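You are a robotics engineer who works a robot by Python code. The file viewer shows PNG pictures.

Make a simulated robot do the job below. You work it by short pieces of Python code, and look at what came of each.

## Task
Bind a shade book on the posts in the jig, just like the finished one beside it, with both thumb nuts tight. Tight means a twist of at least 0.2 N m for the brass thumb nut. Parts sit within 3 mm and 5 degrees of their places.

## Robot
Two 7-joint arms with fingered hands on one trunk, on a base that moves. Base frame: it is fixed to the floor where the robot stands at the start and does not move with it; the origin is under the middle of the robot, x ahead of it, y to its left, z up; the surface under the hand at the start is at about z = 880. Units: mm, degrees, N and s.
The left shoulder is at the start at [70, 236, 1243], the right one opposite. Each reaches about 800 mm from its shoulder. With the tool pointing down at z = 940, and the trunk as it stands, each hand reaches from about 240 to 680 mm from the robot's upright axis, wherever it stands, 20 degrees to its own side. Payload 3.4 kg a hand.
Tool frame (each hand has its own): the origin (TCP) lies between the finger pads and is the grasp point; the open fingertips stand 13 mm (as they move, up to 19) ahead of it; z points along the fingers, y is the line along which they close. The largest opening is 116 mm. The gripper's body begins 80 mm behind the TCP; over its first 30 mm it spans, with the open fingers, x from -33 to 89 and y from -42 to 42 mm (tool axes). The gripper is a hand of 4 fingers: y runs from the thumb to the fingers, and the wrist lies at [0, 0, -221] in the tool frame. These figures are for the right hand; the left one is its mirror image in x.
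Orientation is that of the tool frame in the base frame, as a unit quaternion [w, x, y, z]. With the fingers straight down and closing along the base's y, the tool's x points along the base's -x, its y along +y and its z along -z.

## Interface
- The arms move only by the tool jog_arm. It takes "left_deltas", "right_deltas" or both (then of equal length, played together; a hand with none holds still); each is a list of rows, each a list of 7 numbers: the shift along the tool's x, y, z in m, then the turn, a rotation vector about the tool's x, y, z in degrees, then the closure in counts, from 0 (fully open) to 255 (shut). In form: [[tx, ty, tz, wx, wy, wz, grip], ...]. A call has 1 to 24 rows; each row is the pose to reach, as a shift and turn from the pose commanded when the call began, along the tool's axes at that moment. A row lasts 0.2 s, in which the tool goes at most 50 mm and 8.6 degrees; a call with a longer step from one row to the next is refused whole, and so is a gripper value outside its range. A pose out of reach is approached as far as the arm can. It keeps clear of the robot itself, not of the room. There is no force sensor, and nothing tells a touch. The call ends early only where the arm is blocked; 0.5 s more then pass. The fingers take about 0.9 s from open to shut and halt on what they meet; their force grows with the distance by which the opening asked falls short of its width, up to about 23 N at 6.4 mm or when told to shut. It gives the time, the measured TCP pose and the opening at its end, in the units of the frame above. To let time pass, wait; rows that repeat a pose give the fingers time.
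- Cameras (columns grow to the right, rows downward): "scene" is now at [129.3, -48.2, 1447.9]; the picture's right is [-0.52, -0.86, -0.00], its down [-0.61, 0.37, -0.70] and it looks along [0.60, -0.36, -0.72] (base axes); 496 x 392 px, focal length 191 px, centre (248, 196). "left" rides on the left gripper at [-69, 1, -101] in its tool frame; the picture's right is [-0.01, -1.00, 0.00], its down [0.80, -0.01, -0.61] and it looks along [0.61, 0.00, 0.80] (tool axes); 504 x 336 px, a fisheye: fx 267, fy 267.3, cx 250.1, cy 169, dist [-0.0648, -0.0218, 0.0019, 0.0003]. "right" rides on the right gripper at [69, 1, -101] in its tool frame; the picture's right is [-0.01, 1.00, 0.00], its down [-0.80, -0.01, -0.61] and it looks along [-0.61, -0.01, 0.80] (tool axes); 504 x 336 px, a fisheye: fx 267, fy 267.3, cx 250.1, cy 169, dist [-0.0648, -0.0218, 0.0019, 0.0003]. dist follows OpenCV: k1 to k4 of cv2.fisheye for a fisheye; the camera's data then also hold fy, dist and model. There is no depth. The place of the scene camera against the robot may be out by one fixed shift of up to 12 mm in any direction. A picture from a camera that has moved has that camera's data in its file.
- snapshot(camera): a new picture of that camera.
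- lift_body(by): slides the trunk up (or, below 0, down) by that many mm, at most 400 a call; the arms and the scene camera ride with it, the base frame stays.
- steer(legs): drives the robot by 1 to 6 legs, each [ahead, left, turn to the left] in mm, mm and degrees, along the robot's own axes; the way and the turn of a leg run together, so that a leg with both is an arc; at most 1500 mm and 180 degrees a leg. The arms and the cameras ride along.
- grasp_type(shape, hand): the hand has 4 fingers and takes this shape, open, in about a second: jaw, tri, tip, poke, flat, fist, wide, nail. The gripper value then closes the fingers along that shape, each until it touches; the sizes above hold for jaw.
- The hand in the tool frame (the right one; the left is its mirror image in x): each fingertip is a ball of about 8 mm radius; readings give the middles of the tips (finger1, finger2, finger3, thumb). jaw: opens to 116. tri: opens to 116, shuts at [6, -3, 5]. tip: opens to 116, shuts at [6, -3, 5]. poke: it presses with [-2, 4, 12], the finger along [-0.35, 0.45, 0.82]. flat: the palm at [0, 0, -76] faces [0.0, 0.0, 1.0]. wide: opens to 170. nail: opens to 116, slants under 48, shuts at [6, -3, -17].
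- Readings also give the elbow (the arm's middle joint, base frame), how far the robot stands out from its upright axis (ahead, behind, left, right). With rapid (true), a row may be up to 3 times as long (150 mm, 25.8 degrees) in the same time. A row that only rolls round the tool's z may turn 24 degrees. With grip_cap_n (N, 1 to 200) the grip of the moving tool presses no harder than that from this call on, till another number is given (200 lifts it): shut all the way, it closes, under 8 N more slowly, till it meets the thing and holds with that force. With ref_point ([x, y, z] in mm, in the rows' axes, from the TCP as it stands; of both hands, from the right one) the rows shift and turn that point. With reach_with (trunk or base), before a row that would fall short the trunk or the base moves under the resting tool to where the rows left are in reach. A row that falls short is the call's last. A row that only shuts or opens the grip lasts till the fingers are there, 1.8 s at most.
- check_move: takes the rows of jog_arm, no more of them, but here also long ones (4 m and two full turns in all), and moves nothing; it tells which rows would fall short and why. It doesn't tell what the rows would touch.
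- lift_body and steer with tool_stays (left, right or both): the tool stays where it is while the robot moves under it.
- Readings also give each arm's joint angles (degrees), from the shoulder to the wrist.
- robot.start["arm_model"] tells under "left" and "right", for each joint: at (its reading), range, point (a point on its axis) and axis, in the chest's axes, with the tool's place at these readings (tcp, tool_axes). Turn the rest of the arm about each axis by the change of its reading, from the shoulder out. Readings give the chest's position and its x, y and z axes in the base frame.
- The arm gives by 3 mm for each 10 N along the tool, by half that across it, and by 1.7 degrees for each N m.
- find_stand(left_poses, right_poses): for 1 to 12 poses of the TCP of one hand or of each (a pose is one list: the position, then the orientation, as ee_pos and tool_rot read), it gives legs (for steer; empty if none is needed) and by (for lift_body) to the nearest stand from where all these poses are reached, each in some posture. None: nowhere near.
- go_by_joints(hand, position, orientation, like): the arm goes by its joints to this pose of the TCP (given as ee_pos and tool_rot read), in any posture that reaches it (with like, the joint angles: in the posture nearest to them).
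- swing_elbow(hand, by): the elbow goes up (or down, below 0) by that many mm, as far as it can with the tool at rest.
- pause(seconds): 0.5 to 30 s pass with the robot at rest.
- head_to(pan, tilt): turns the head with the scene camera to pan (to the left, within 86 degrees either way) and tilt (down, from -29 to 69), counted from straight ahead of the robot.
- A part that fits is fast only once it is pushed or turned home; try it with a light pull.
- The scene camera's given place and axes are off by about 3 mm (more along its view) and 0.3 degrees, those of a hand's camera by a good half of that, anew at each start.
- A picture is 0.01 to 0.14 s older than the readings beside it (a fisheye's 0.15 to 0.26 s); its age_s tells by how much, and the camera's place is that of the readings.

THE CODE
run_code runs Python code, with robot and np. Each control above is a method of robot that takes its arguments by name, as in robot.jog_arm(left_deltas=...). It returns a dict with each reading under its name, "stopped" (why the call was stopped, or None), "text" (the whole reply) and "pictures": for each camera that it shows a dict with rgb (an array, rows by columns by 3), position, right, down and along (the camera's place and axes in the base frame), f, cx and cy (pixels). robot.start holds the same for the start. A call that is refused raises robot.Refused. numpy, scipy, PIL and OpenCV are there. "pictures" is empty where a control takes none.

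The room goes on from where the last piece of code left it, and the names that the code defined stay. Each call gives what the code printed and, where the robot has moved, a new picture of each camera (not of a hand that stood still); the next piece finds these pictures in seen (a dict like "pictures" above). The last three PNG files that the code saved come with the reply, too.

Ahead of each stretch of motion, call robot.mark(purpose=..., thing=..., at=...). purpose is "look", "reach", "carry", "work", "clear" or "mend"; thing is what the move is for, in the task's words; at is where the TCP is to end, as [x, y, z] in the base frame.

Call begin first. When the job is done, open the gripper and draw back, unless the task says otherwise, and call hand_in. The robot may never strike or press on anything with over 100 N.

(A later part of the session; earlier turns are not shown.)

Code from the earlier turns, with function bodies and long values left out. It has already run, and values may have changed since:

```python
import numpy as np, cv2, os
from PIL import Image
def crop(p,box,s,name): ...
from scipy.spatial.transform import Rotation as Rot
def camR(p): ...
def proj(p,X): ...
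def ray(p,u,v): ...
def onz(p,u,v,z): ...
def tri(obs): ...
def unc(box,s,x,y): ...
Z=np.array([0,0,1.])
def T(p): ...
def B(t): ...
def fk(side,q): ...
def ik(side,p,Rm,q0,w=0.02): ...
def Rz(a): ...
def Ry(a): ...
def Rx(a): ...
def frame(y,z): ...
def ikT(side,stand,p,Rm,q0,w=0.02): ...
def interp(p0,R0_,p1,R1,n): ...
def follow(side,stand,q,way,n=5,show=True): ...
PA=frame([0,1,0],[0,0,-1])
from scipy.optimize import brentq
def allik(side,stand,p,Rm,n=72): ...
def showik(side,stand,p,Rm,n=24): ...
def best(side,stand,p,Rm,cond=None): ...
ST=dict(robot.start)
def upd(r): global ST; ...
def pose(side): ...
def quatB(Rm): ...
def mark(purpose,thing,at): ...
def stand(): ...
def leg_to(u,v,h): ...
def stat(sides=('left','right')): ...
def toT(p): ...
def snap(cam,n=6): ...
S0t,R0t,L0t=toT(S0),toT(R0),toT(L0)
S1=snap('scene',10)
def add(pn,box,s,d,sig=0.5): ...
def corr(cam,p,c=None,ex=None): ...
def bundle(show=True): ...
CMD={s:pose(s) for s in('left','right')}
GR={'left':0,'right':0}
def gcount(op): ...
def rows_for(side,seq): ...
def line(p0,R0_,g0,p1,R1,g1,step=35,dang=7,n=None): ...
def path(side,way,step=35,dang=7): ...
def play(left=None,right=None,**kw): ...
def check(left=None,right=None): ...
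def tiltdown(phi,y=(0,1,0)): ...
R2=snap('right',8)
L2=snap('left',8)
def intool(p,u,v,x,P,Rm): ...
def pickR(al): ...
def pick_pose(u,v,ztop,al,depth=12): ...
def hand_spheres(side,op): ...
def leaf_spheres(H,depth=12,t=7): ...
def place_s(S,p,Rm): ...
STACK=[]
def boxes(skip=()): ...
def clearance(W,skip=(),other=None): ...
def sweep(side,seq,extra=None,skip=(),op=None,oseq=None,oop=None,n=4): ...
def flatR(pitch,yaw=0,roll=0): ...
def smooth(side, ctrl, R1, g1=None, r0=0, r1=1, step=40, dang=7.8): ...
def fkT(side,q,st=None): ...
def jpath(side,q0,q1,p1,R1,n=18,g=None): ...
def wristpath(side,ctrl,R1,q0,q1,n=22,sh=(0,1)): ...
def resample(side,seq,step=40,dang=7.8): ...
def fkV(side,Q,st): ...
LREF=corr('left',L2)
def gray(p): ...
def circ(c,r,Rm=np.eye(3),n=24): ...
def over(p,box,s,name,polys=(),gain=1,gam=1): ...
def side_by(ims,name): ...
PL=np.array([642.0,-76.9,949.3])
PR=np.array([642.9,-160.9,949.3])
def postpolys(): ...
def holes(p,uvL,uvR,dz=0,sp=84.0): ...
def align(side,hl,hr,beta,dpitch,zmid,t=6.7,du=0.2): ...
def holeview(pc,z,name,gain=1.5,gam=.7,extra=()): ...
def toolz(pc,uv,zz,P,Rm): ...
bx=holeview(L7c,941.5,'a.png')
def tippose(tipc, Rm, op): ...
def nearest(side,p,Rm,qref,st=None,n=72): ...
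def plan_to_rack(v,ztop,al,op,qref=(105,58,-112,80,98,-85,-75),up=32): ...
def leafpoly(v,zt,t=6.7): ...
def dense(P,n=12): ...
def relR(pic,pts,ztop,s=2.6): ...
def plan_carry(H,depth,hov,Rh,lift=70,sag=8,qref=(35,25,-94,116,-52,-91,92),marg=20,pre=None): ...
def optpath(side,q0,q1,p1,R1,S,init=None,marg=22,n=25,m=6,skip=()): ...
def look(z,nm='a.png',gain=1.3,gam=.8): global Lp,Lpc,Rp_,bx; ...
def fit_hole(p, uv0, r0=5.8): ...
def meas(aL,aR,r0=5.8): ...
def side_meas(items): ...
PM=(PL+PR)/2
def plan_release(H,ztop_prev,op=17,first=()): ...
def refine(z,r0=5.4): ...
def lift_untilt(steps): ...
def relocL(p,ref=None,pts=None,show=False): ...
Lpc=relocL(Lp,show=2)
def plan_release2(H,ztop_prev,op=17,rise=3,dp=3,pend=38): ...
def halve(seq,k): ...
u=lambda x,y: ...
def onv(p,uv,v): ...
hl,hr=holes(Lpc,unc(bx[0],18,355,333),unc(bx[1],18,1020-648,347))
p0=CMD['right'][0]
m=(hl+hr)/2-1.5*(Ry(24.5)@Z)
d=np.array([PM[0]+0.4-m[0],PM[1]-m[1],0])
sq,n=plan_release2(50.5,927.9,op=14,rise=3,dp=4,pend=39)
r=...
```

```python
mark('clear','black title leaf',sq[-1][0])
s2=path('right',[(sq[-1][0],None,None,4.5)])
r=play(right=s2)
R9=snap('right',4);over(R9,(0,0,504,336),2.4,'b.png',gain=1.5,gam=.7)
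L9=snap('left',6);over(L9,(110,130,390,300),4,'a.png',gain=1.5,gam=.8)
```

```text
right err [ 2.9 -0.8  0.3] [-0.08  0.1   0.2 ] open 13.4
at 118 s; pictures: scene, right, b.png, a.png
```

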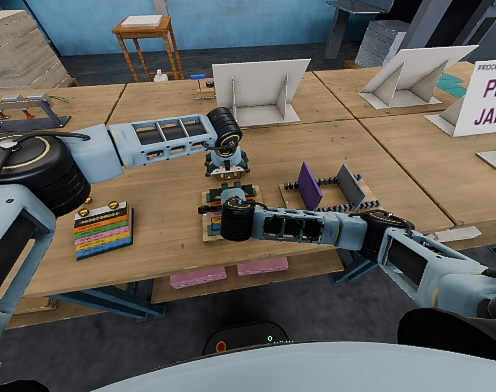

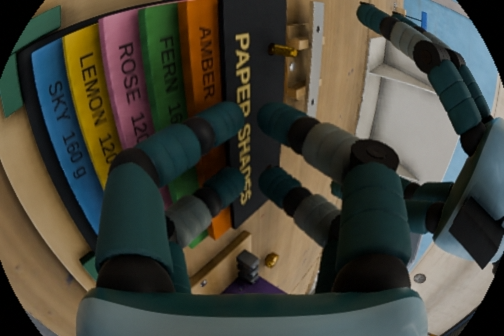

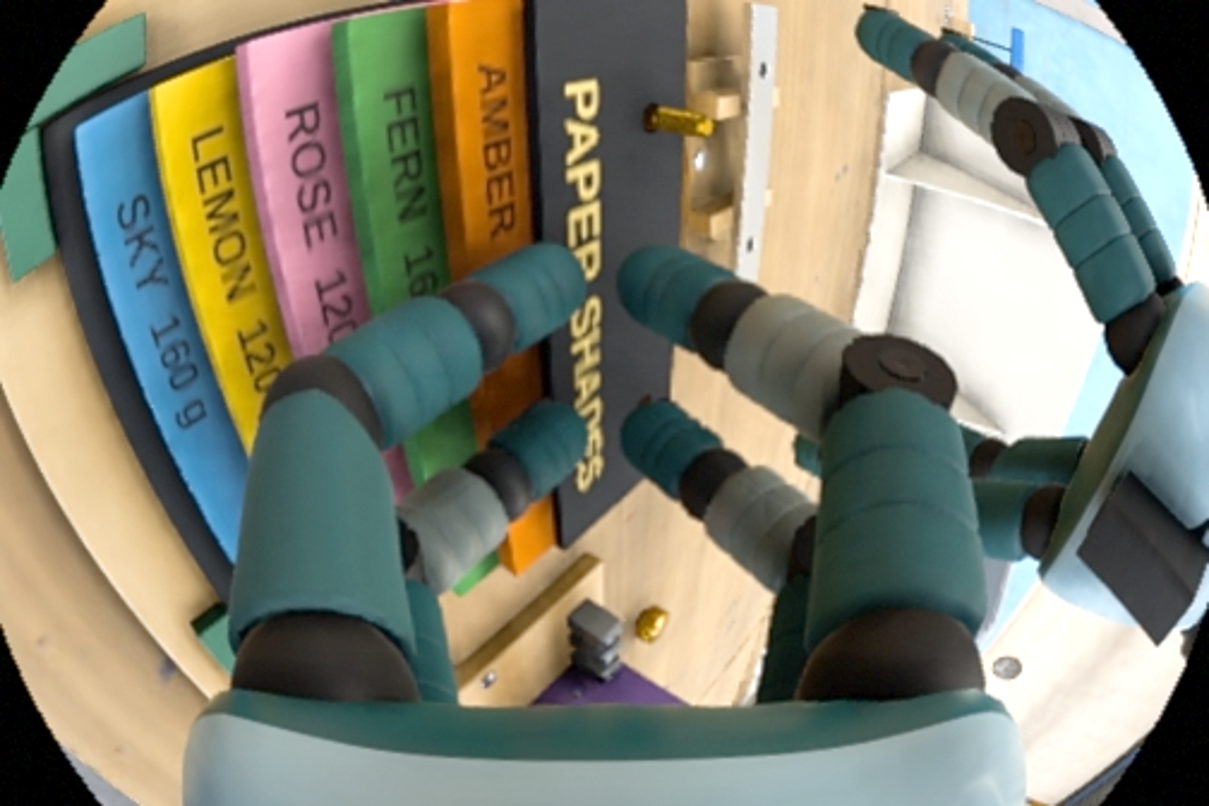

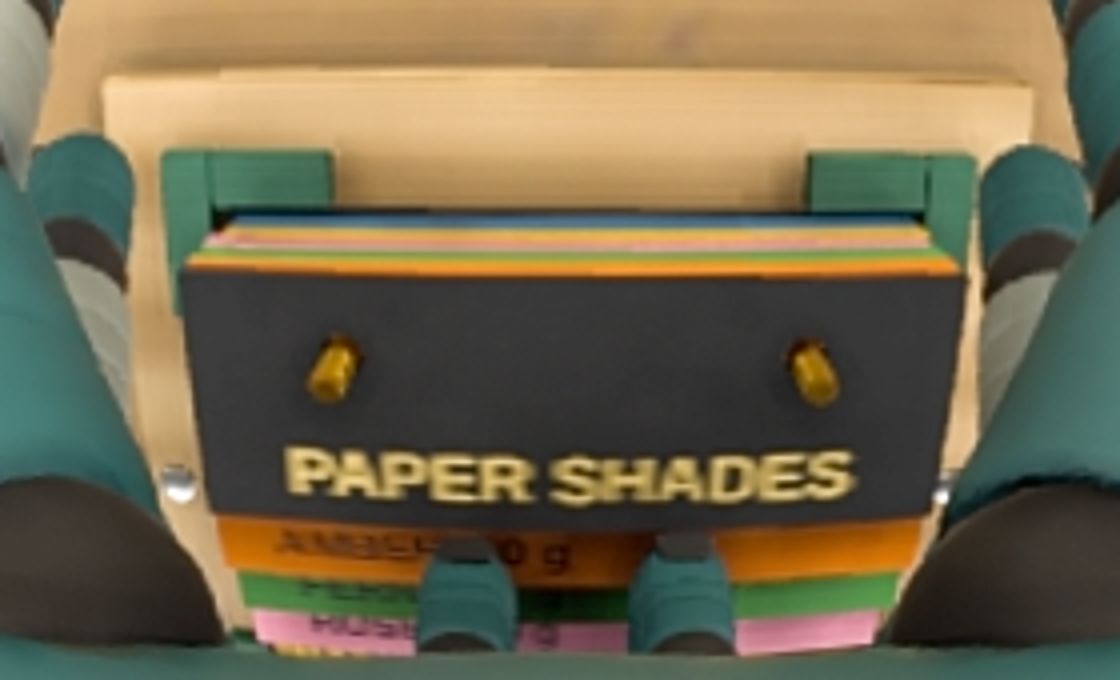

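```python
STACK.append((50.5,3,931))
L9c=relocL(L9,show=True);LT=L9c
print('title holes',holes(L9c,unc((110,130),4,339,358),unc((110,130),4,810,362)))
for nm,xy in [('ribL out',(413,495)),('ribL in',(503,495)),('ribR in',(866,495)),('ribR out',(950,495)),('ribL far',(428,38)),('ribR far',(942,38))]: print(nm,onz(LREF,*unc((150,10),7,*xy),898).round(1))
for nm,xy in [('plate',(320,515)),('plate',(1050,513)),('screw',(681,440)),('screw',(683,112))]: print(nm,onz(LREF,*unc((150,10),7,*xy),885).round(1))
S9=snap('scene',6);S9c=corr('scene',S9);crop(S9,(65,185,145,265),10,'a.png')
print('nutA',onz(corr('scene',S0t),*unc((100,180),12,314,268),890),onz(corr('scene',S1),87.5,200.5,890))
DX=frame([1,0,0],[0,0,-1]);print(DX[:,0],frame([-1,0,0],[0,0,-1])[:,0])
for st in [(190,-100,-10,1190),(190,-100,-10,1244),(180,-110,-12,1170),(200,-100,-6,1190)]:
    print(st);cl=lambda Q:(Q[:,4]<0)&(Q[:,5]>0)&(Q[:,1]<90);cr=lambda Q:(Q[:,4]>0)&(Q[:,5]<0)&(Q[:,1]<90)&(Q[:,2]<0)
    for nm,p in [('bar',(772,-95,904)),('barup',(772,-95,970)),('barplace',(642,-96,945)),('nutA',(722,388,893)),('nutAup',(722,388,990)),('postL',(642,-77,945))]: print('  L',nm,best('left',st,p,frame([-1,0,0],[0,0,-1]),cl))
    for nm,p in [('nutB',(735,-426,893)),('nutBup',(735,-426,1040)),('postR',(643,-161,945))]: print('  R',nm,best('right',st,p,PA,cr))
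    print('  R view',best('right',st,(545,-120,990),flatR(30),lambda Q:(Q[:,5]<0)&(Q[:,2]<0)))
```

```text
reloc 14 [-0.36  1.08  0.1   0.06 -0.07  0.07] rms px 0.19
title holes (array([642.71, -77.44, 936.52]), array([ 643.06, -161.44,  936.52]))
ribL out [741.9 -87.  898. ]
ribL in [741.7 -97.5 898. ]
ribR in [ 742.2 -138.8  898. ]
ribR out [ 742.6 -148.5  898. ]
ribL far [801.  -86.4 898. ]
ribR far [ 801.6 -147.9  898. ]
plate [741.3 -73.4 885. ]
plate [ 742.7 -162.6  885. ]
screw [ 750.1 -117.5  885. ]
screw [ 794.3 -117.   885. ]
nutA [710.15 384.96 890.  ] [704.99 381.09 890.  ]
[-0.  1.  0.] [-0. -1. -0.]
(190, -100, -10, 1190)
  L bar (array([  92.,   17., -107.,   61.,  -80.,   76.,   53.]), array([ 573.,  126., 1192.]), 39)
  L barup (array([ 103.,   16., -112.,   63.,  -70.,   79.,   53.]), array([ 568.,  127., 1238.]), 35)
  L barplace (array([ 103.,   30., -109.,  102.,  -81.,   76.,   79.]), array([ 560.,  189., 1236.]), 38)
  L nutA (array([  91.,   78., -106.,   70.,  -85.,   76.,    1.]), array([ 426.,  366., 1184.]), 39)
  L nutAup (array([ 118.,   79., -121.,   72.,  -84.,   89.,    2.]), array([ 418.,  369., 1214.]), 26)
  L postL (array([ 102.,   34., -108.,  105.,  -83.,   77.,   79.]), array([ 556.,  208., 1231.]), 38)
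  R nutB (array([  90.,   29., -107.,   59.,   99.,  -76.,  -72.]), array([ 446., -493., 1183.]), 39)
  R nutBup (array([ 111.,   28., -117.,   59.,  114.,  -86.,  -74.]), array([ 436., -486., 1270.]), 29)
  R postR (array([  97.,   11., -102.,   85.,   98.,  -80.,  -28.]), array([ 480., -414., 1216.]), 34)
  R view (array([-21.,  -7., -62., 135., -57., -74.,  26.]), array([ 143., -268.,  936.]), 9)
(190, -100, -10, 1244)
  L bar (array([ 81.,  15., -99.,  57., -91.,  76.,  52.]), array([ 569.,  120., 1199.]), 38)
  L barup (array([  94.,   17., -107.,   62.,  -79.,   77.,   53.]), array([ 572.,  127., 1252.]), 38)
  L barplace (array([  93.,   29., -107.,  100.,  -90.,   74.,   80.]), array([ 565.,  187., 1249.]), 40)
  L nutA (array([ 75.,  75., -95.,  65., -85.,  70.,  -0.]), array([ 436.,  359., 1215.]), 45)
  L nutAup (array([  98.,   80., -106.,   72.,  -86.,   83.,    2.]), array([ 420.,  369., 1247.]), 32)
  L postL (array([  92.,   34., -106.,  103.,  -92.,   75.,   79.]), array([ 560.,  206., 1244.]), 40)
  R nutB (array([  82.,   27., -103.,   53.,   94.,  -73.,  -73.]), array([ 449., -482., 1203.]), 42)
  R nutBup (array([ 104.,   29., -114.,   61.,  109.,  -82.,  -72.]), array([ 440., -494., 1295.]), 33)
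  R postR (array([ 86.,  11., -99.,  83.,  87., -80., -27.]), array([ 480., -413., 1222.]), 34)
  R view (array([-29.,  -6., -57., 130., -59., -60.,  31.]), array([ 108., -272., 1002.]), 14)
(180, -110, -12, 1170)
  L bar (array([  96.,   21., -110.,   64.,  -77.,   77.,   52.]), array([ 569.,  124., 1188.]), 37)
  L barup (array([ 105.,   21., -112.,   65.,  -70.,   82.,   52.]), array([ 564.,  125., 1227.]), 33)
  L barplace (array([ 105.,   35., -108.,  104.,  -80.,   78.,   78.]), array([ 553.,  190., 1222.]), 37)
  L nutA (array([  97.,   80., -110.,   67.,  -84.,   79.,   -2.]), array([ 424.,  352., 1170.]), 36)
  L nutAup (array([ 118.,   80., -117.,   68.,  -86.,   93.,   -1.]), array([ 420.,  353., 1193.]), 22)
  L postL (array([ 107.,   38., -110.,  106.,  -80.,   78.,   77.]), array([ 546.,  206., 1227.]), 37)
  R nutB (array([  93.,   21., -110.,   51.,  104.,  -77.,  -74.]), array([ 441., -480., 1175.]), 37)
  R nutBup (array([ 111.,   18., -118.,   48.,  119.,  -89.,  -78.]), array([ 433., -467., 1255.]), 26)
  R postR (array([ 95.,   6., -96.,  78.,  96., -85., -30.]), array([ 466., -408., 1189.]), 29)
  R view (array([ 125.,  -11., -115.,  132.,   50.,  -86.,  141.]), array([ 431., -325., 1313.]), 12)
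(200, -100, -6, 1190)
  L bar (array([ 87.,  11., -98.,  57., -88.,  81.,  52.]), array([ 566.,  125., 1172.]), 34)
  L barup (array([ 100.,   11., -108.,   59.,  -73.,   81.,   52.]), array([ 564.,  125., 1229.]), 34)
  L barplace (array([ 103.,   24., -108.,  100.,  -80.,   75.,   79.]), array([ 556.,  188., 1239.]), 39)
  L nutA (array([  91.,   73., -106.,   69.,  -84.,   76.,    2.]), array([ 426.,  370., 1184.]), 39)
  L nutAup (array([ 111.,   74., -113.,   71.,  -84.,   89.,    2.]), array([ 418.,  373., 1215.]), 26)
  L postL (array([ 102.,   28., -107.,  102.,  -82.,   76.,   78.]), array([ 552.,  206., 1234.]), 39)
  R nutB (array([  92.,   40., -108.,   70.,   97.,  -75.,  -67.]), array([ 454., -516., 1189.]), 39)
  R nutBup (array([ 114.,   38., -116.,   70.,  111.,  -86.,  -69.]), array([ 442., -511., 1271.]), 29)
  R postR (array([ 102.,   17., -108.,   93.,  101.,  -75.,  -23.]), array([ 501., -421., 1238.]), 39)
  R view (array([-23.,  -4., -63., 138., -60., -76.,  29.]), array([ 156., -284.,  936.]), 6)
at 118 s; pictures: a.png
```

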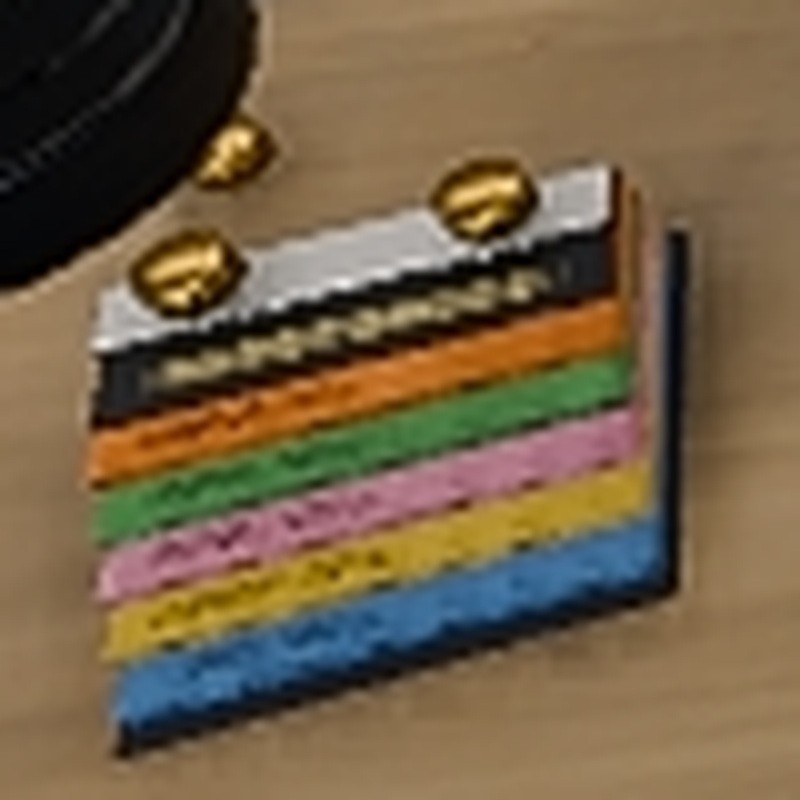

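```python
def aim(z,xhint):
    z=np.array(z,float);z/=np.linalg.norm(z);x=np.array(xhint,float);x-=z*(x@z);x/=np.linalg.norm(x);return np.c_[x,np.cross(z,x),z]
def campic(side,p,Rm):
    sx=1 if side=='right' else -1;base=R2 if side=='right' else L2
    ax=np.array([[-.01,1,0],[-.795,-.008,-.607],[-.607,-.006,.795]]) if side=='right' else np.array([[-.01,-1,0],[.795,-.008,-.607],[.607,-.006,.795]])
    q={k:base[k] for k in('f','fy','cx','cy','dist','model')};q['position']=p+Rm@np.array([69*sx,1,-101]);q['right'],q['down'],q['along']=ax@Rm.T;return q
RV=aim((0.5,0.78,-0.38),(-1,.6,0));RVp=np.array([592,-222,972.])
cp=campic('right',RVp,RV);print(cp['position'],proj(cp,[PL,PR,PL+[0,0,30],PL-[0,0,14]]))
ST2=(190,-100,-10,1244)
for st in(stand(),ST2): print(best('right',st,RVp,RV,lambda Q:(Q[:,5]<0)&(Q[:,2]<0)&(Q[:,1]<90)));showik('right',st,RVp,RV,12)
```

```text
[ 483.52 -263.36 1010.53] [[286.87  33.54]
 [259.7  103.67]
 [318.8   37.69]
 [272.44  32.19]]
(array([ 47.,  67., -75., 111., 129., -13., -69.]), array([ 260., -579., 1156.]), 33)
     [  1.   4.   7. 111.  63. -76. -60.] [ 191. -362.  970.] 27
     [  7. -21.  24. 111.  45. -95. -73.] [ 220. -253.  988.] 2
     [ 60.  67. -90. 111. 151. -10. -87.] [ 272. -580. 1176.] 13
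     [ 13.  54. -33. 111.  96. -30. -49.] [ 221. -550. 1079.] 33
     [  1.  30.  -9. 111.  78. -54. -51.] [ 191. -471. 1004.] 33
     [   1.    4.    7.  111. -117.   76.  120.] [ 191. -362.  970.] 27
     [   7.  -21.   24.  111. -135.   95.  107.] [ 220. -253.  988.] 2
     [ 60.  67. -90. 111. -29.  10.  93.] [ 272. -580. 1176.] 33
     [ 13.  54. -33. 111. -84.  30. 131.] [ 221. -550. 1079.] 33
     [   1.   30.   -9.  111. -102.   54.  129.] [ 191. -471. 1004.] 33
(array([ 62.,  67., -97., 122., 136.,  -5., -77.]), array([ 290., -598., 1177.]), 22)
     [-11.   0.   1. 122.  61. -79. -62.] [ 194. -340.  971.] 22
     [ 104.   53. -146.  122.  -95.  -20.  168.] [ 356. -578. 1264.] 1
     [ 55.  67. -90. 122. 120.  -7. -63.] [ 283. -598. 1167.] 22
     [  6.  53. -34. 122.  87. -32. -46.] [ 222. -554. 1069.] 22
     [ -8.  27. -12. 122.  74. -56. -52.] [ 190. -460.  998.] 22
     [ -11.    0.    1.  122. -119.   79.  118.] [ 194. -340.  971.] 22
     [ 104.   53. -146.  122.   85.   20.  -12.] [ 356. -578. 1264.] 1
     [ 55.  67. -90. 122. -60.   7. 117.] [ 283. -598. 1167.] 22
     [  6.  53. -34. 122. -93.  32. 134.] [ 222. -554. 1069.] 22
     [  -8.   27.  -12.  122. -106.   56.  128.] [ 190. -460.  998.] 22
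at 118 s; pictures: none, as the robot has not moved
```

```python
def viewR(bear,lean):
    b=np.array([np.cos(np.radians(bear)),np.sin(np.radians(bear)),0]);l=np.radians(lean);return aim(b*np.sin(l)-Z*np.cos(l),-b)
RV=viewR(52,33);RVp=np.array([590,-222,962.])
cp=campic('right',RVp,RV);print(cp['position'],proj(cp,[PL,PR,PL+[0,0,30],PL-[0,0,14]]))
cr=lambda Q:(Q[:,5]<0)&(Q[:,2]<0)&(Q[:,1]<90)
for st in(stand(),ST2): print(best('right',st,RVp,RV,cr))
q0=np.array(ST['right_joint angles']);q1=nearest('right',RVp,RV,(50,55,-60,110,85,-55,-70));print(q0,q1)
sq,Qp=optpath('right',q0,q1,RVp,RV,hand_spheres('right',80)[::2],marg=25)
for s,q in list(zip(sq,Qp[1:]))[1::3]: print(s[0].round(0),s[1][:,2],q.round(0))
sq=resample('right',sq,step=40,dang=8.2);g0=GR['right'];n=len(sq)
sq=[(p,Rm,g0*(1-np.clip((i-4)/(n-6),0,1))) for i,(p,Rm,_) in enumerate(sq)];print(n);sweep('right',sq);r=check(right=sq[:24])
```

```text
[ 519.72 -310.33 1009.13] [[298.85 197.66]
 [245.12 178.53]
 [300.16 227.03]
 [298.11 184.36]]
(array([  97.,   54., -115.,  112.,   81.,  -38.,  -81.]), array([ 341., -544., 1251.]), 32)
(array([ 108.,   45., -128.,  125.,   69.,  -31.,  -63.]), array([ 386., -553., 1290.]), 19)
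[ 45.7  22.  -76.5 112.2   0.  -88.9  76.9] [ 52.31  53.2  -63.56 112.36  67.7  -60.43 -89.16]
[ 580. -126.  983.] [ 0.76  0.07 -0.65] [ 47.  26. -73. 120.   6. -90.  64.]
[ 577. -137.  987.] [ 0.72  0.16 -0.68] [ 46.  32. -70. 124.  13. -84.  46.]
[ 579. -149.  987.] [ 0.68  0.24 -0.7 ] [ 46.  38. -67. 126.  20. -77.  27.]
[ 581. -161.  989.] [ 0.63  0.29 -0.72] [ 47.  42. -65. 125.  28. -72.   7.]
[ 583. -173.  985.] [ 0.56  0.34 -0.75] [ 47.  46. -63. 124.  38. -67. -15.]
[ 586. -187.  977.] [ 0.49  0.39 -0.78] [ 48.  49. -62. 121.  47. -63. -37.]
[ 589. -202.  970.] [ 0.43  0.41 -0.8 ] [ 49.  51. -62. 117.  56. -60. -59.]
[ 589. -216.  965.] [ 0.36  0.43 -0.83] [ 52.  53. -63. 114.  65. -60. -82.]
17
clear: [('st4', (10.4, 0)), ('st3', (16.8, 0)), ('st5', (16.9, 0)), ('st2', (23.4, 0))]
every row is in reach
right fingertips at the last pose, as now bent (base frame): [[450.0, -419.0, 949.0], [477.0, -402.0, 969.0], [491.0, -424.0, 969.0], [463.0, -440.0, 948.0]]
at 118 s; pictures: scene
```

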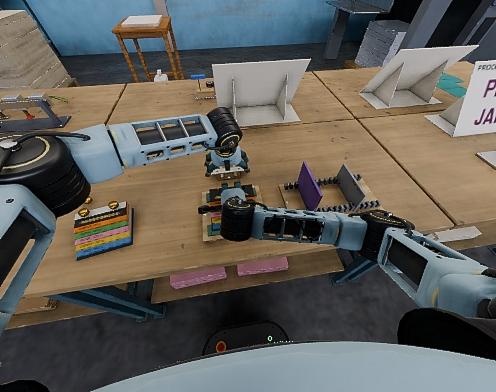

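```python
mark('clear','black title leaf',RVp)
r=play(right=sq)
mark('reach','metal bar',(772,-95,902))
lg=leg_to(190,-100,-10);print(lg)
r=upd(robot.steer(legs=[lg],tool_stays='both'));print(r['text'][:300]);stat()
for s in('left','right'): print(s,pose(s)[0]-CMD[s][0],np.degrees(Rot.from_matrix(pose(s)[1]@CMD[s][1].T).as_rotvec()))
```

```text
right err [-0.7  1.3 -1.4] [0.17 0.09 0.19] open 116.0
[95.22734084237175, 11.886678287713321, -9.399999999999999]
t: 126.0
left_ee_pos: [605.8, -363.5, 988.7]
left_tool_rot: [0.213, 0.179, 0.96, -0.041]
left_opening: 115.8
left_shape: jaw
left_fingertips: [[-19.1, 65.9, 4.9], [19.4, 66.3, 4.8], [18.6, -65.9, 4.8], [-18.7, -65.5, 5.0]]
left_joint angles: [95.8, 27.7, -105.8, 108.2, -115.0, 77.1, 5.8]
left_elbow:
t 126.0 stand [ 190.  -100.7   -9.8 1245.5]
left [ 696.7 -117.4  988.7] x [-0.91 -0.01 -0.42] z [ 0.42 -0.   -0.91] open 115.8 q [95.8, 27.7, -105.8, 108.2, -115.0, 77.1, 5.8] elbow [ 567.  179. 1265.]
right [ 589.7 -220.8  960.3] x [-0.52 -0.66 -0.55] z [ 0.34  0.43 -0.84] open 116.0 q [76.7, 53.6, -96.0, 127.0, 64.0, -49.5, -72.9] elbow [ 361. -577. 1201.]
left [ 1.67  2.6  -1.3 ] [-0.14 -0.05  0.24]
right [-0.26  1.16 -1.7 ] [ 0.01  0.   -0.  ]
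at 126 s; pictures: scene, right
```

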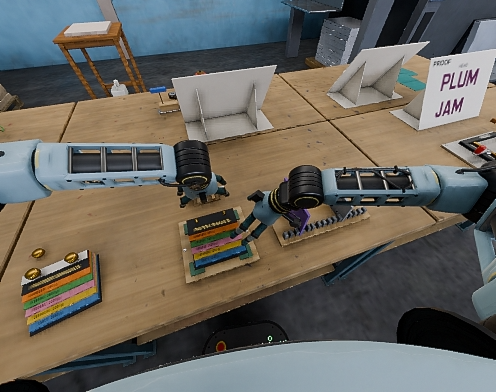

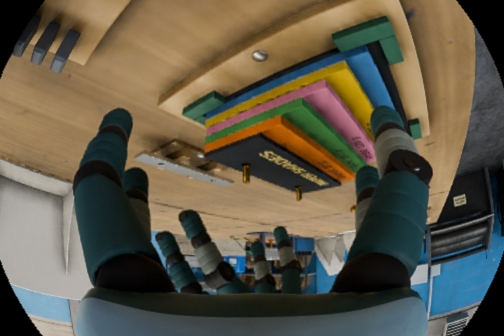

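```python
La_=snap('left',6);Lac=relocL(La_,show=True);RV0=snap('right',8);RV0c=corr('right',RV0)
def flip(name): Image.open(name).rotate(180).save(name)
barpoly=lambda z:dense(np.array([[783.6,-44.5,z],[784.6,-190.4,z],[760.8,-190.5,z],[759.7,-44.6,z],[783.6,-44.5,z]]))
over(RV0c,(120,120,350,220),6,'a.png',[(circ([*P[:2],z],3),'red') for P in(PL,PR) for z in(947.7,931)]+[(barpoly(901),'red')],gain=1.3,gam=.7);flip('a.png')
over(RV0c,(125,130,245,195),11,'b.png',gain=1.3,gam=.7);flip('b.png')
Sb=snap('scene',6);crop(Sb,(10,235,120,345),8,'c.png')
```

```text
reloc 14 [-0.23 -0.45 -0.91  0.09  0.01 -0.42] rms px 0.23
at 126 s; pictures: a.png, b.png, c.png
```

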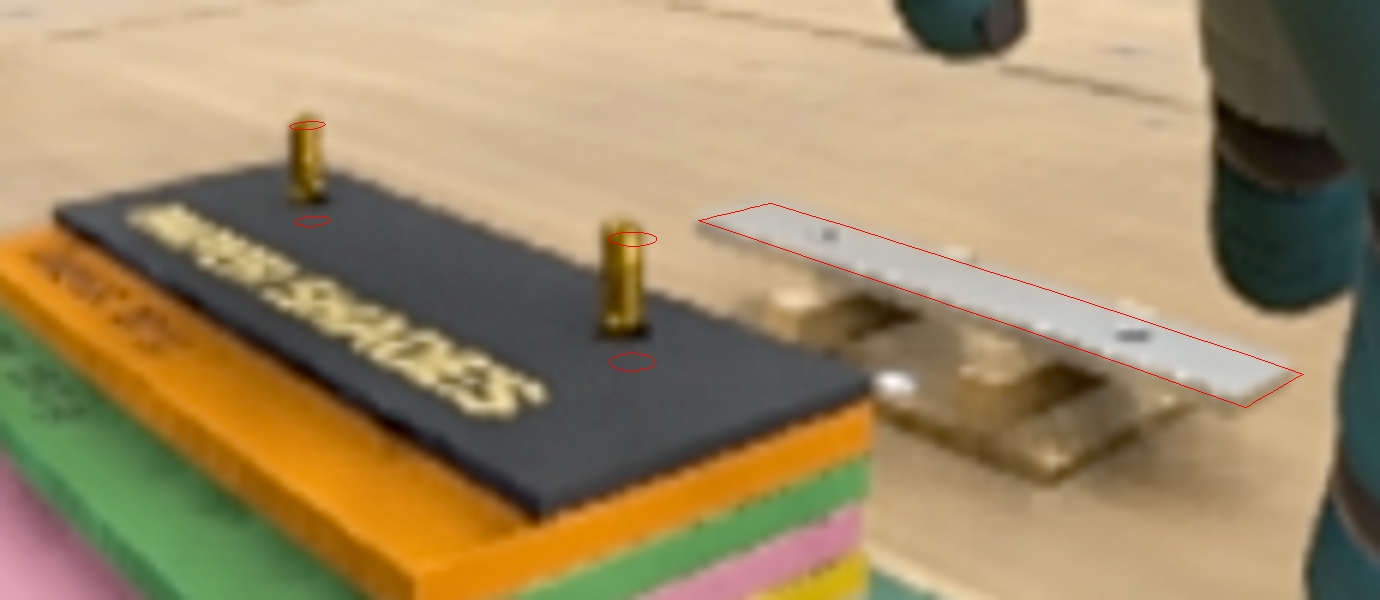

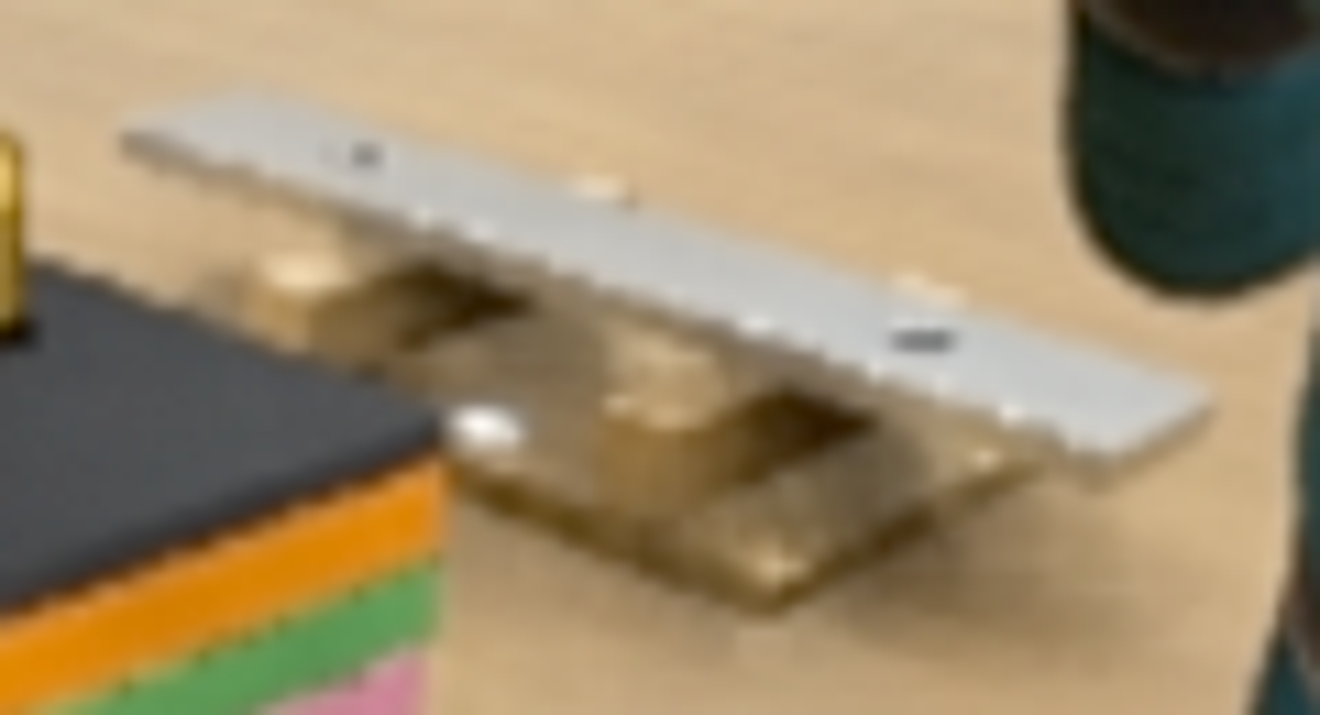

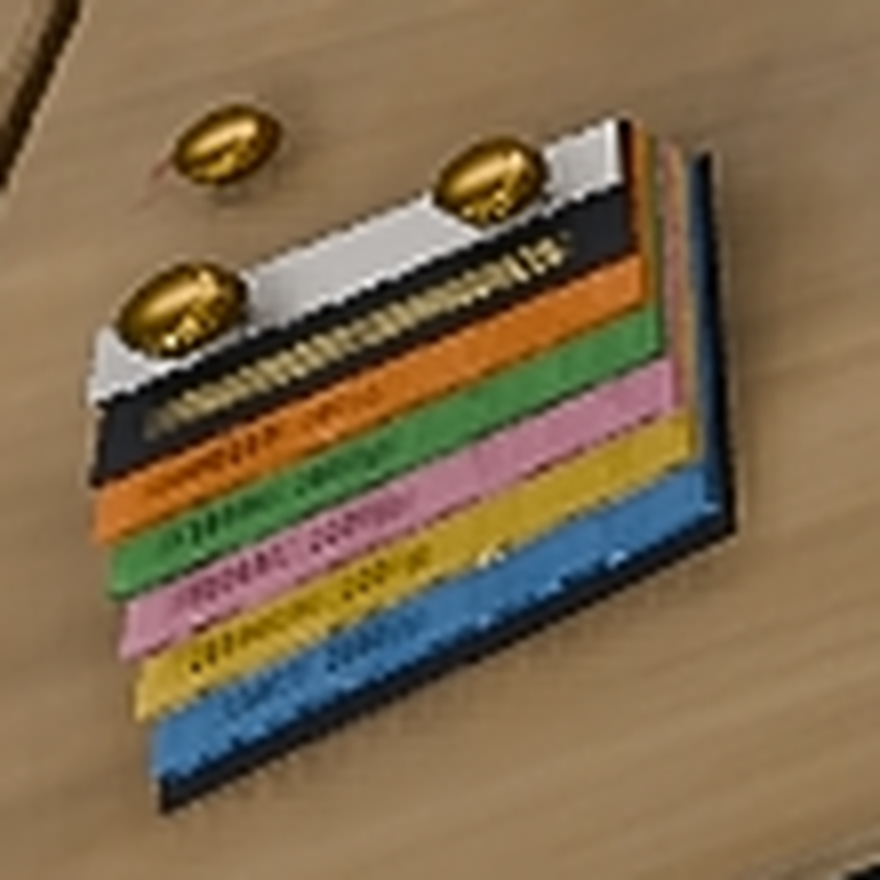

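```python
STACK[-1]=(50.5,3,932.5)
_boxes=boxes
EXTRA={'bar':((760,-190.5,898),(784,-44.5,901)),'ribL':((742,-97.5,880),(801,-87,898)),'ribR':((742,-148.5,880),(801,-138.5,898)),'plate':((741,-163,880),(801,-73,888)),'book':((490,190,880),(680,365,950))}
def boxes(skip=()):
    b=_boxes(skip);b.update({k:v for k,v in EXTRA.items() if k not in skip});return b
RB=Rz(0.45)@frame([-1,0,0],[0,0,-1]);pb=np.array([772,-92.2,904.5])
sq=smooth('left',[(750,-100,985),pb+[0,0,24]],RB,g1=gcount(44),r1=0.85,step=25)
sq=[(p,Rm,gcount(44)*min(1,(i+1)/7)) for i,(p,Rm,g) in enumerate(sq)];print(len(sq));sweep('left',sq);r=check(left=sq)
if 'every row is in reach' in r['text']:
    r=play(left=sq+[sq[-1]]);stat(['left']);print(ST['left_fingertips'])
    Lb=snap('left',6);Lbc=corr('left',Lb);over(Lbc,(0,0,504,336),2.6,'a.png',[(barpoly(901),'red')]+[(circ(c,4),'red') for c in([771.9,-75.8,901],[772.6,-159.8,901])],gain=1.2,gam=.8)
    Rb=snap('right',6);over(Rb,(125,130,245,215),11,'b.png',gain=1.3,gam=.7);flip('b.png')
```

```text
13
clear: [('bar', (20.7, 12)), ('ribL', (20.9, 12)), ('plate', (27.5, 12)), ('ribR', (29.2, 12))]
every row is in reach
left fingertips at the last pose, as now bent (base frame): [[632.0, -324.0, 923.0], [619.0, -360.0, 923.0], [742.0, -407.0, 923.0], [756.0, -371.0, 923.0]]
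left err [ 0.7  1.9 -0.4] [-0.28  0.19  0.17] open 44.4
t 129.1 stand [ 190.  -100.7   -9.8 1245.5]
left [772.7 -90.3 928.1] x [ 0.01 -1.    0.01] z [-0.   -0.01 -1.  ] open 44.4 q [81.0, 19.2, -93.1, 62.7, -94.8, 80.5, 54.5] elbow [ 571.  136. 1201.]
[[-18.8, 29.9, 3.5], [19.3, 29.3, 3.8], [18.2, -29.9, 4.4], [-18.6, -29.7, 4.1]]
at 129 s; pictures: scene, left, a.png, b.png
```

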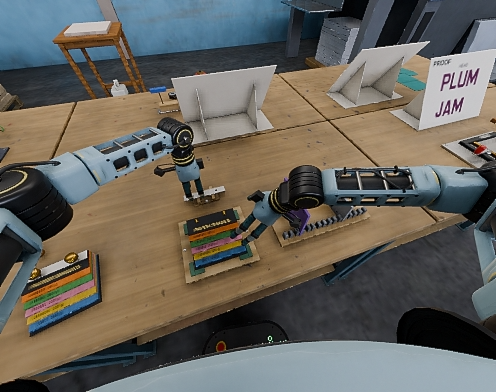

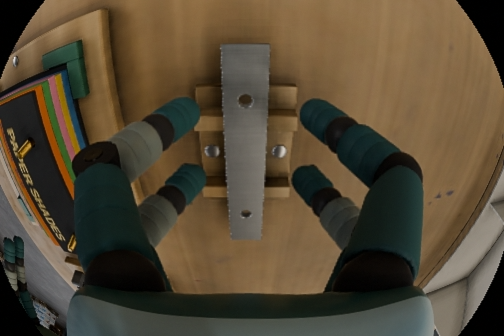

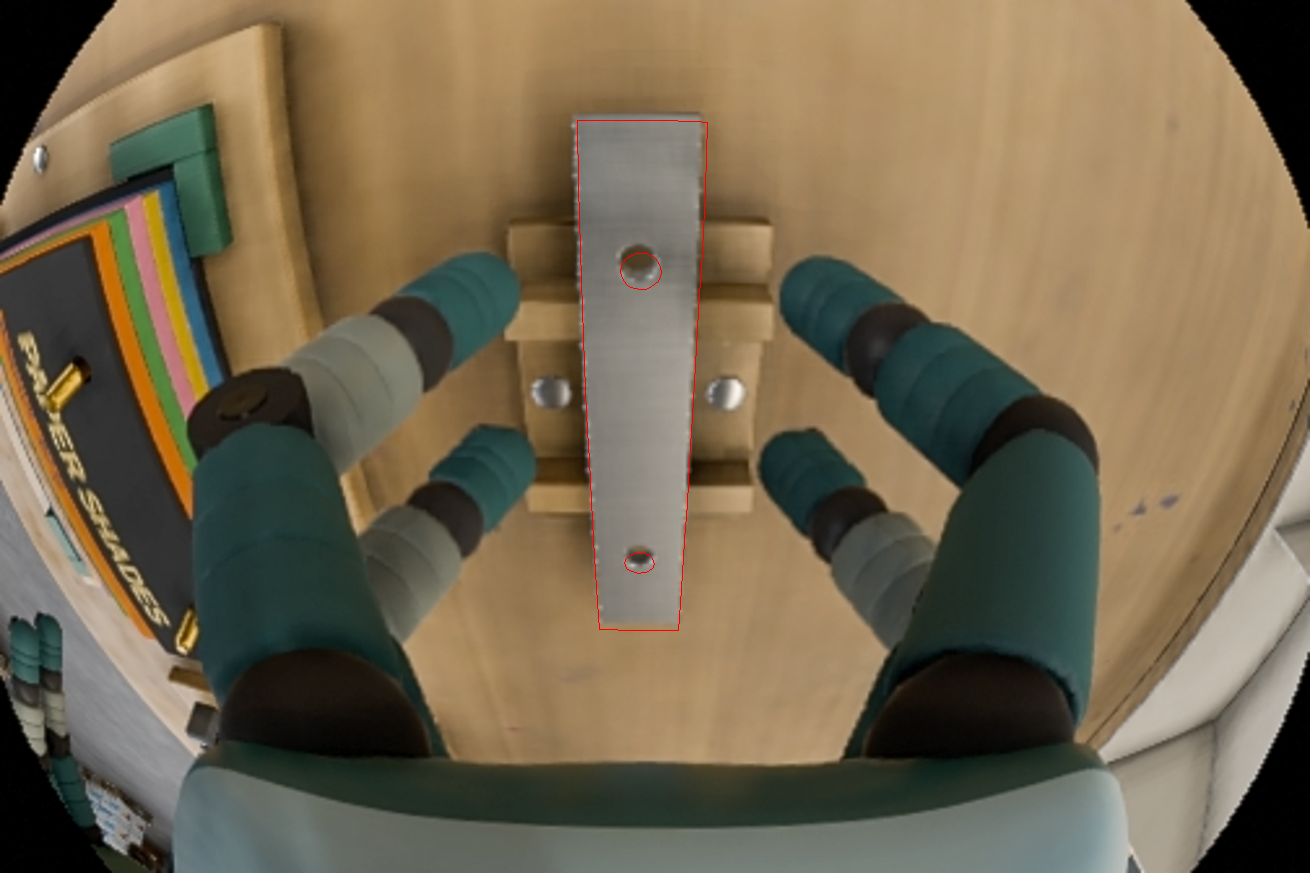

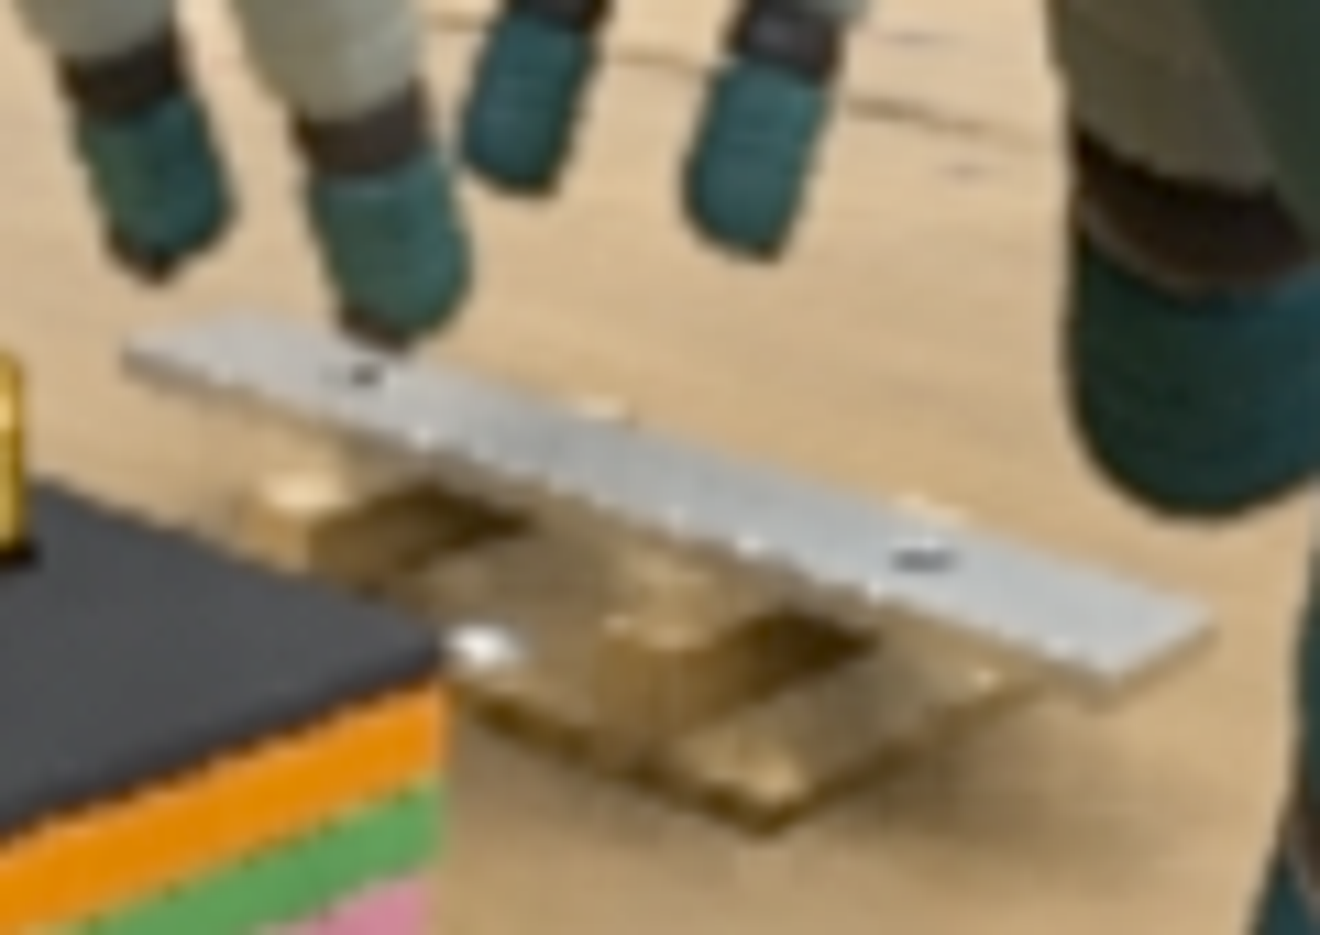

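```python
pl,Rl=pose('left');u=lambda x,y:unc((0,0),2.6,x,y)
def tl(pc,uv,zz): return toolz(pc,uv,zz,*pose('left'))
h1=fit_hole(Lb,u(637,263),7.5);h2=fit_hole(Lb,u(639,559),5.3);print(h1,h2,u(637,263),u(639,559))
for nm,a,b,L in[('holes',u(637,263),u(639,559),84),('ends',u(637,115),u(639,625),146)]:
    zz=brentq(lambda z:np.linalg.norm(tl(Lbc,a,z)-tl(Lbc,b,z))-L,0,60);print(nm,tl(Lbc,a,zz),tl(Lbc,b,zz))
tips=np.array(ST['left_fingertips'])
def ball(pc,c,r):
    d=c-pc['position'];d/=np.linalg.norm(d);return circ(c,r,aim(d,(1,.3,.2)))
over(Lbc,(165,85,335,200),8,'a.png',[(ball(Lbc,pl+Rl@t,7.5),'red') for t in tips],gain=1.5,gam=.8)
```

```text
(array([245.54, 101.22]), (14.2, 16.2)) (array([245.39, 214.83]), (10.1, 10.8)) (244.69230769230768, 100.84615384615384) (245.46153846153845, 214.69230769230768)
holes [-16.24   1.26  27.4 ] [67.76  0.78 27.4 ]
ends [-46.42   1.42  29.19] [99.58  0.85 29.19]
at 129 s; pictures: a.png
```

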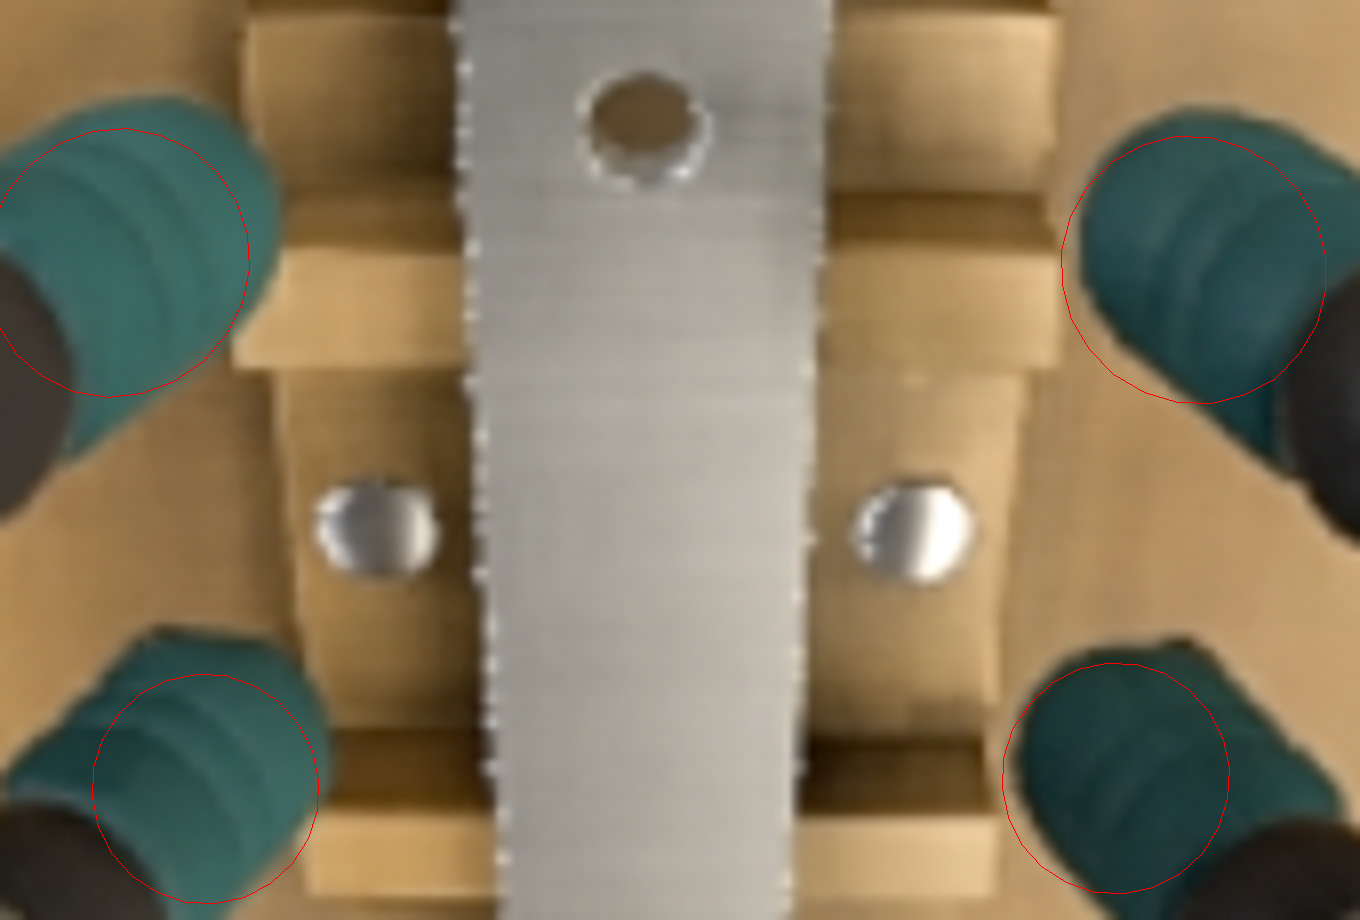

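```python
p0,R0c=CMD['left'];R1_=R0c@Rz(-0.33);p1=p0+R0c@np.array([2.5,2.1,24.5])
sq=path('left',[(p0+R0c@np.array([2.5,2.1,10]),R1_,gcount(38)),(p1,R1_,gcount(34),7.5)]);sweep('left',sq);r=play(left=sq+[sq[-1]]);stat(['left']);print(ST['left_fingertips'])
Lb=snap('left',6);Lbc=corr('left',Lb);over(Lbc,(150,40,350,280),4.2,'a.png',gain=1.3,gam=.8)
Rb=snap('right',8);over(Rb,(160,145,245,200),15,'b.png',gain=1.3,gam=.7);flip('b.png')
```

```text
clear: [('bar', (2.7, 2)), ('ribL', (3.0, 2)), ('plate', (3.0, 2)), ('table', (11.0, 2))]
left err [ 0.9  3.  -2.4] [-0.19  0.13  0.42] open 32.8
t 130.2 stand [ 190.  -100.7   -9.8 1245.5]
left [770.8 -91.7 901.6] x [ 0.02 -1.    0.  ] z [-0. -0. -1.] open 32.8 q [78.7, 17.9, -94.0, 60.7, -95.8, 78.0, 54.6] elbow [ 569.  130. 1193.]
[[-19.3, 23.6, 4.2], [18.6, 24.0, 3.5], [18.5, -23.8, 3.9], [-19.2, -25.2, 4.2]]
at 130 s; pictures: scene, left, a.png, b.png
```

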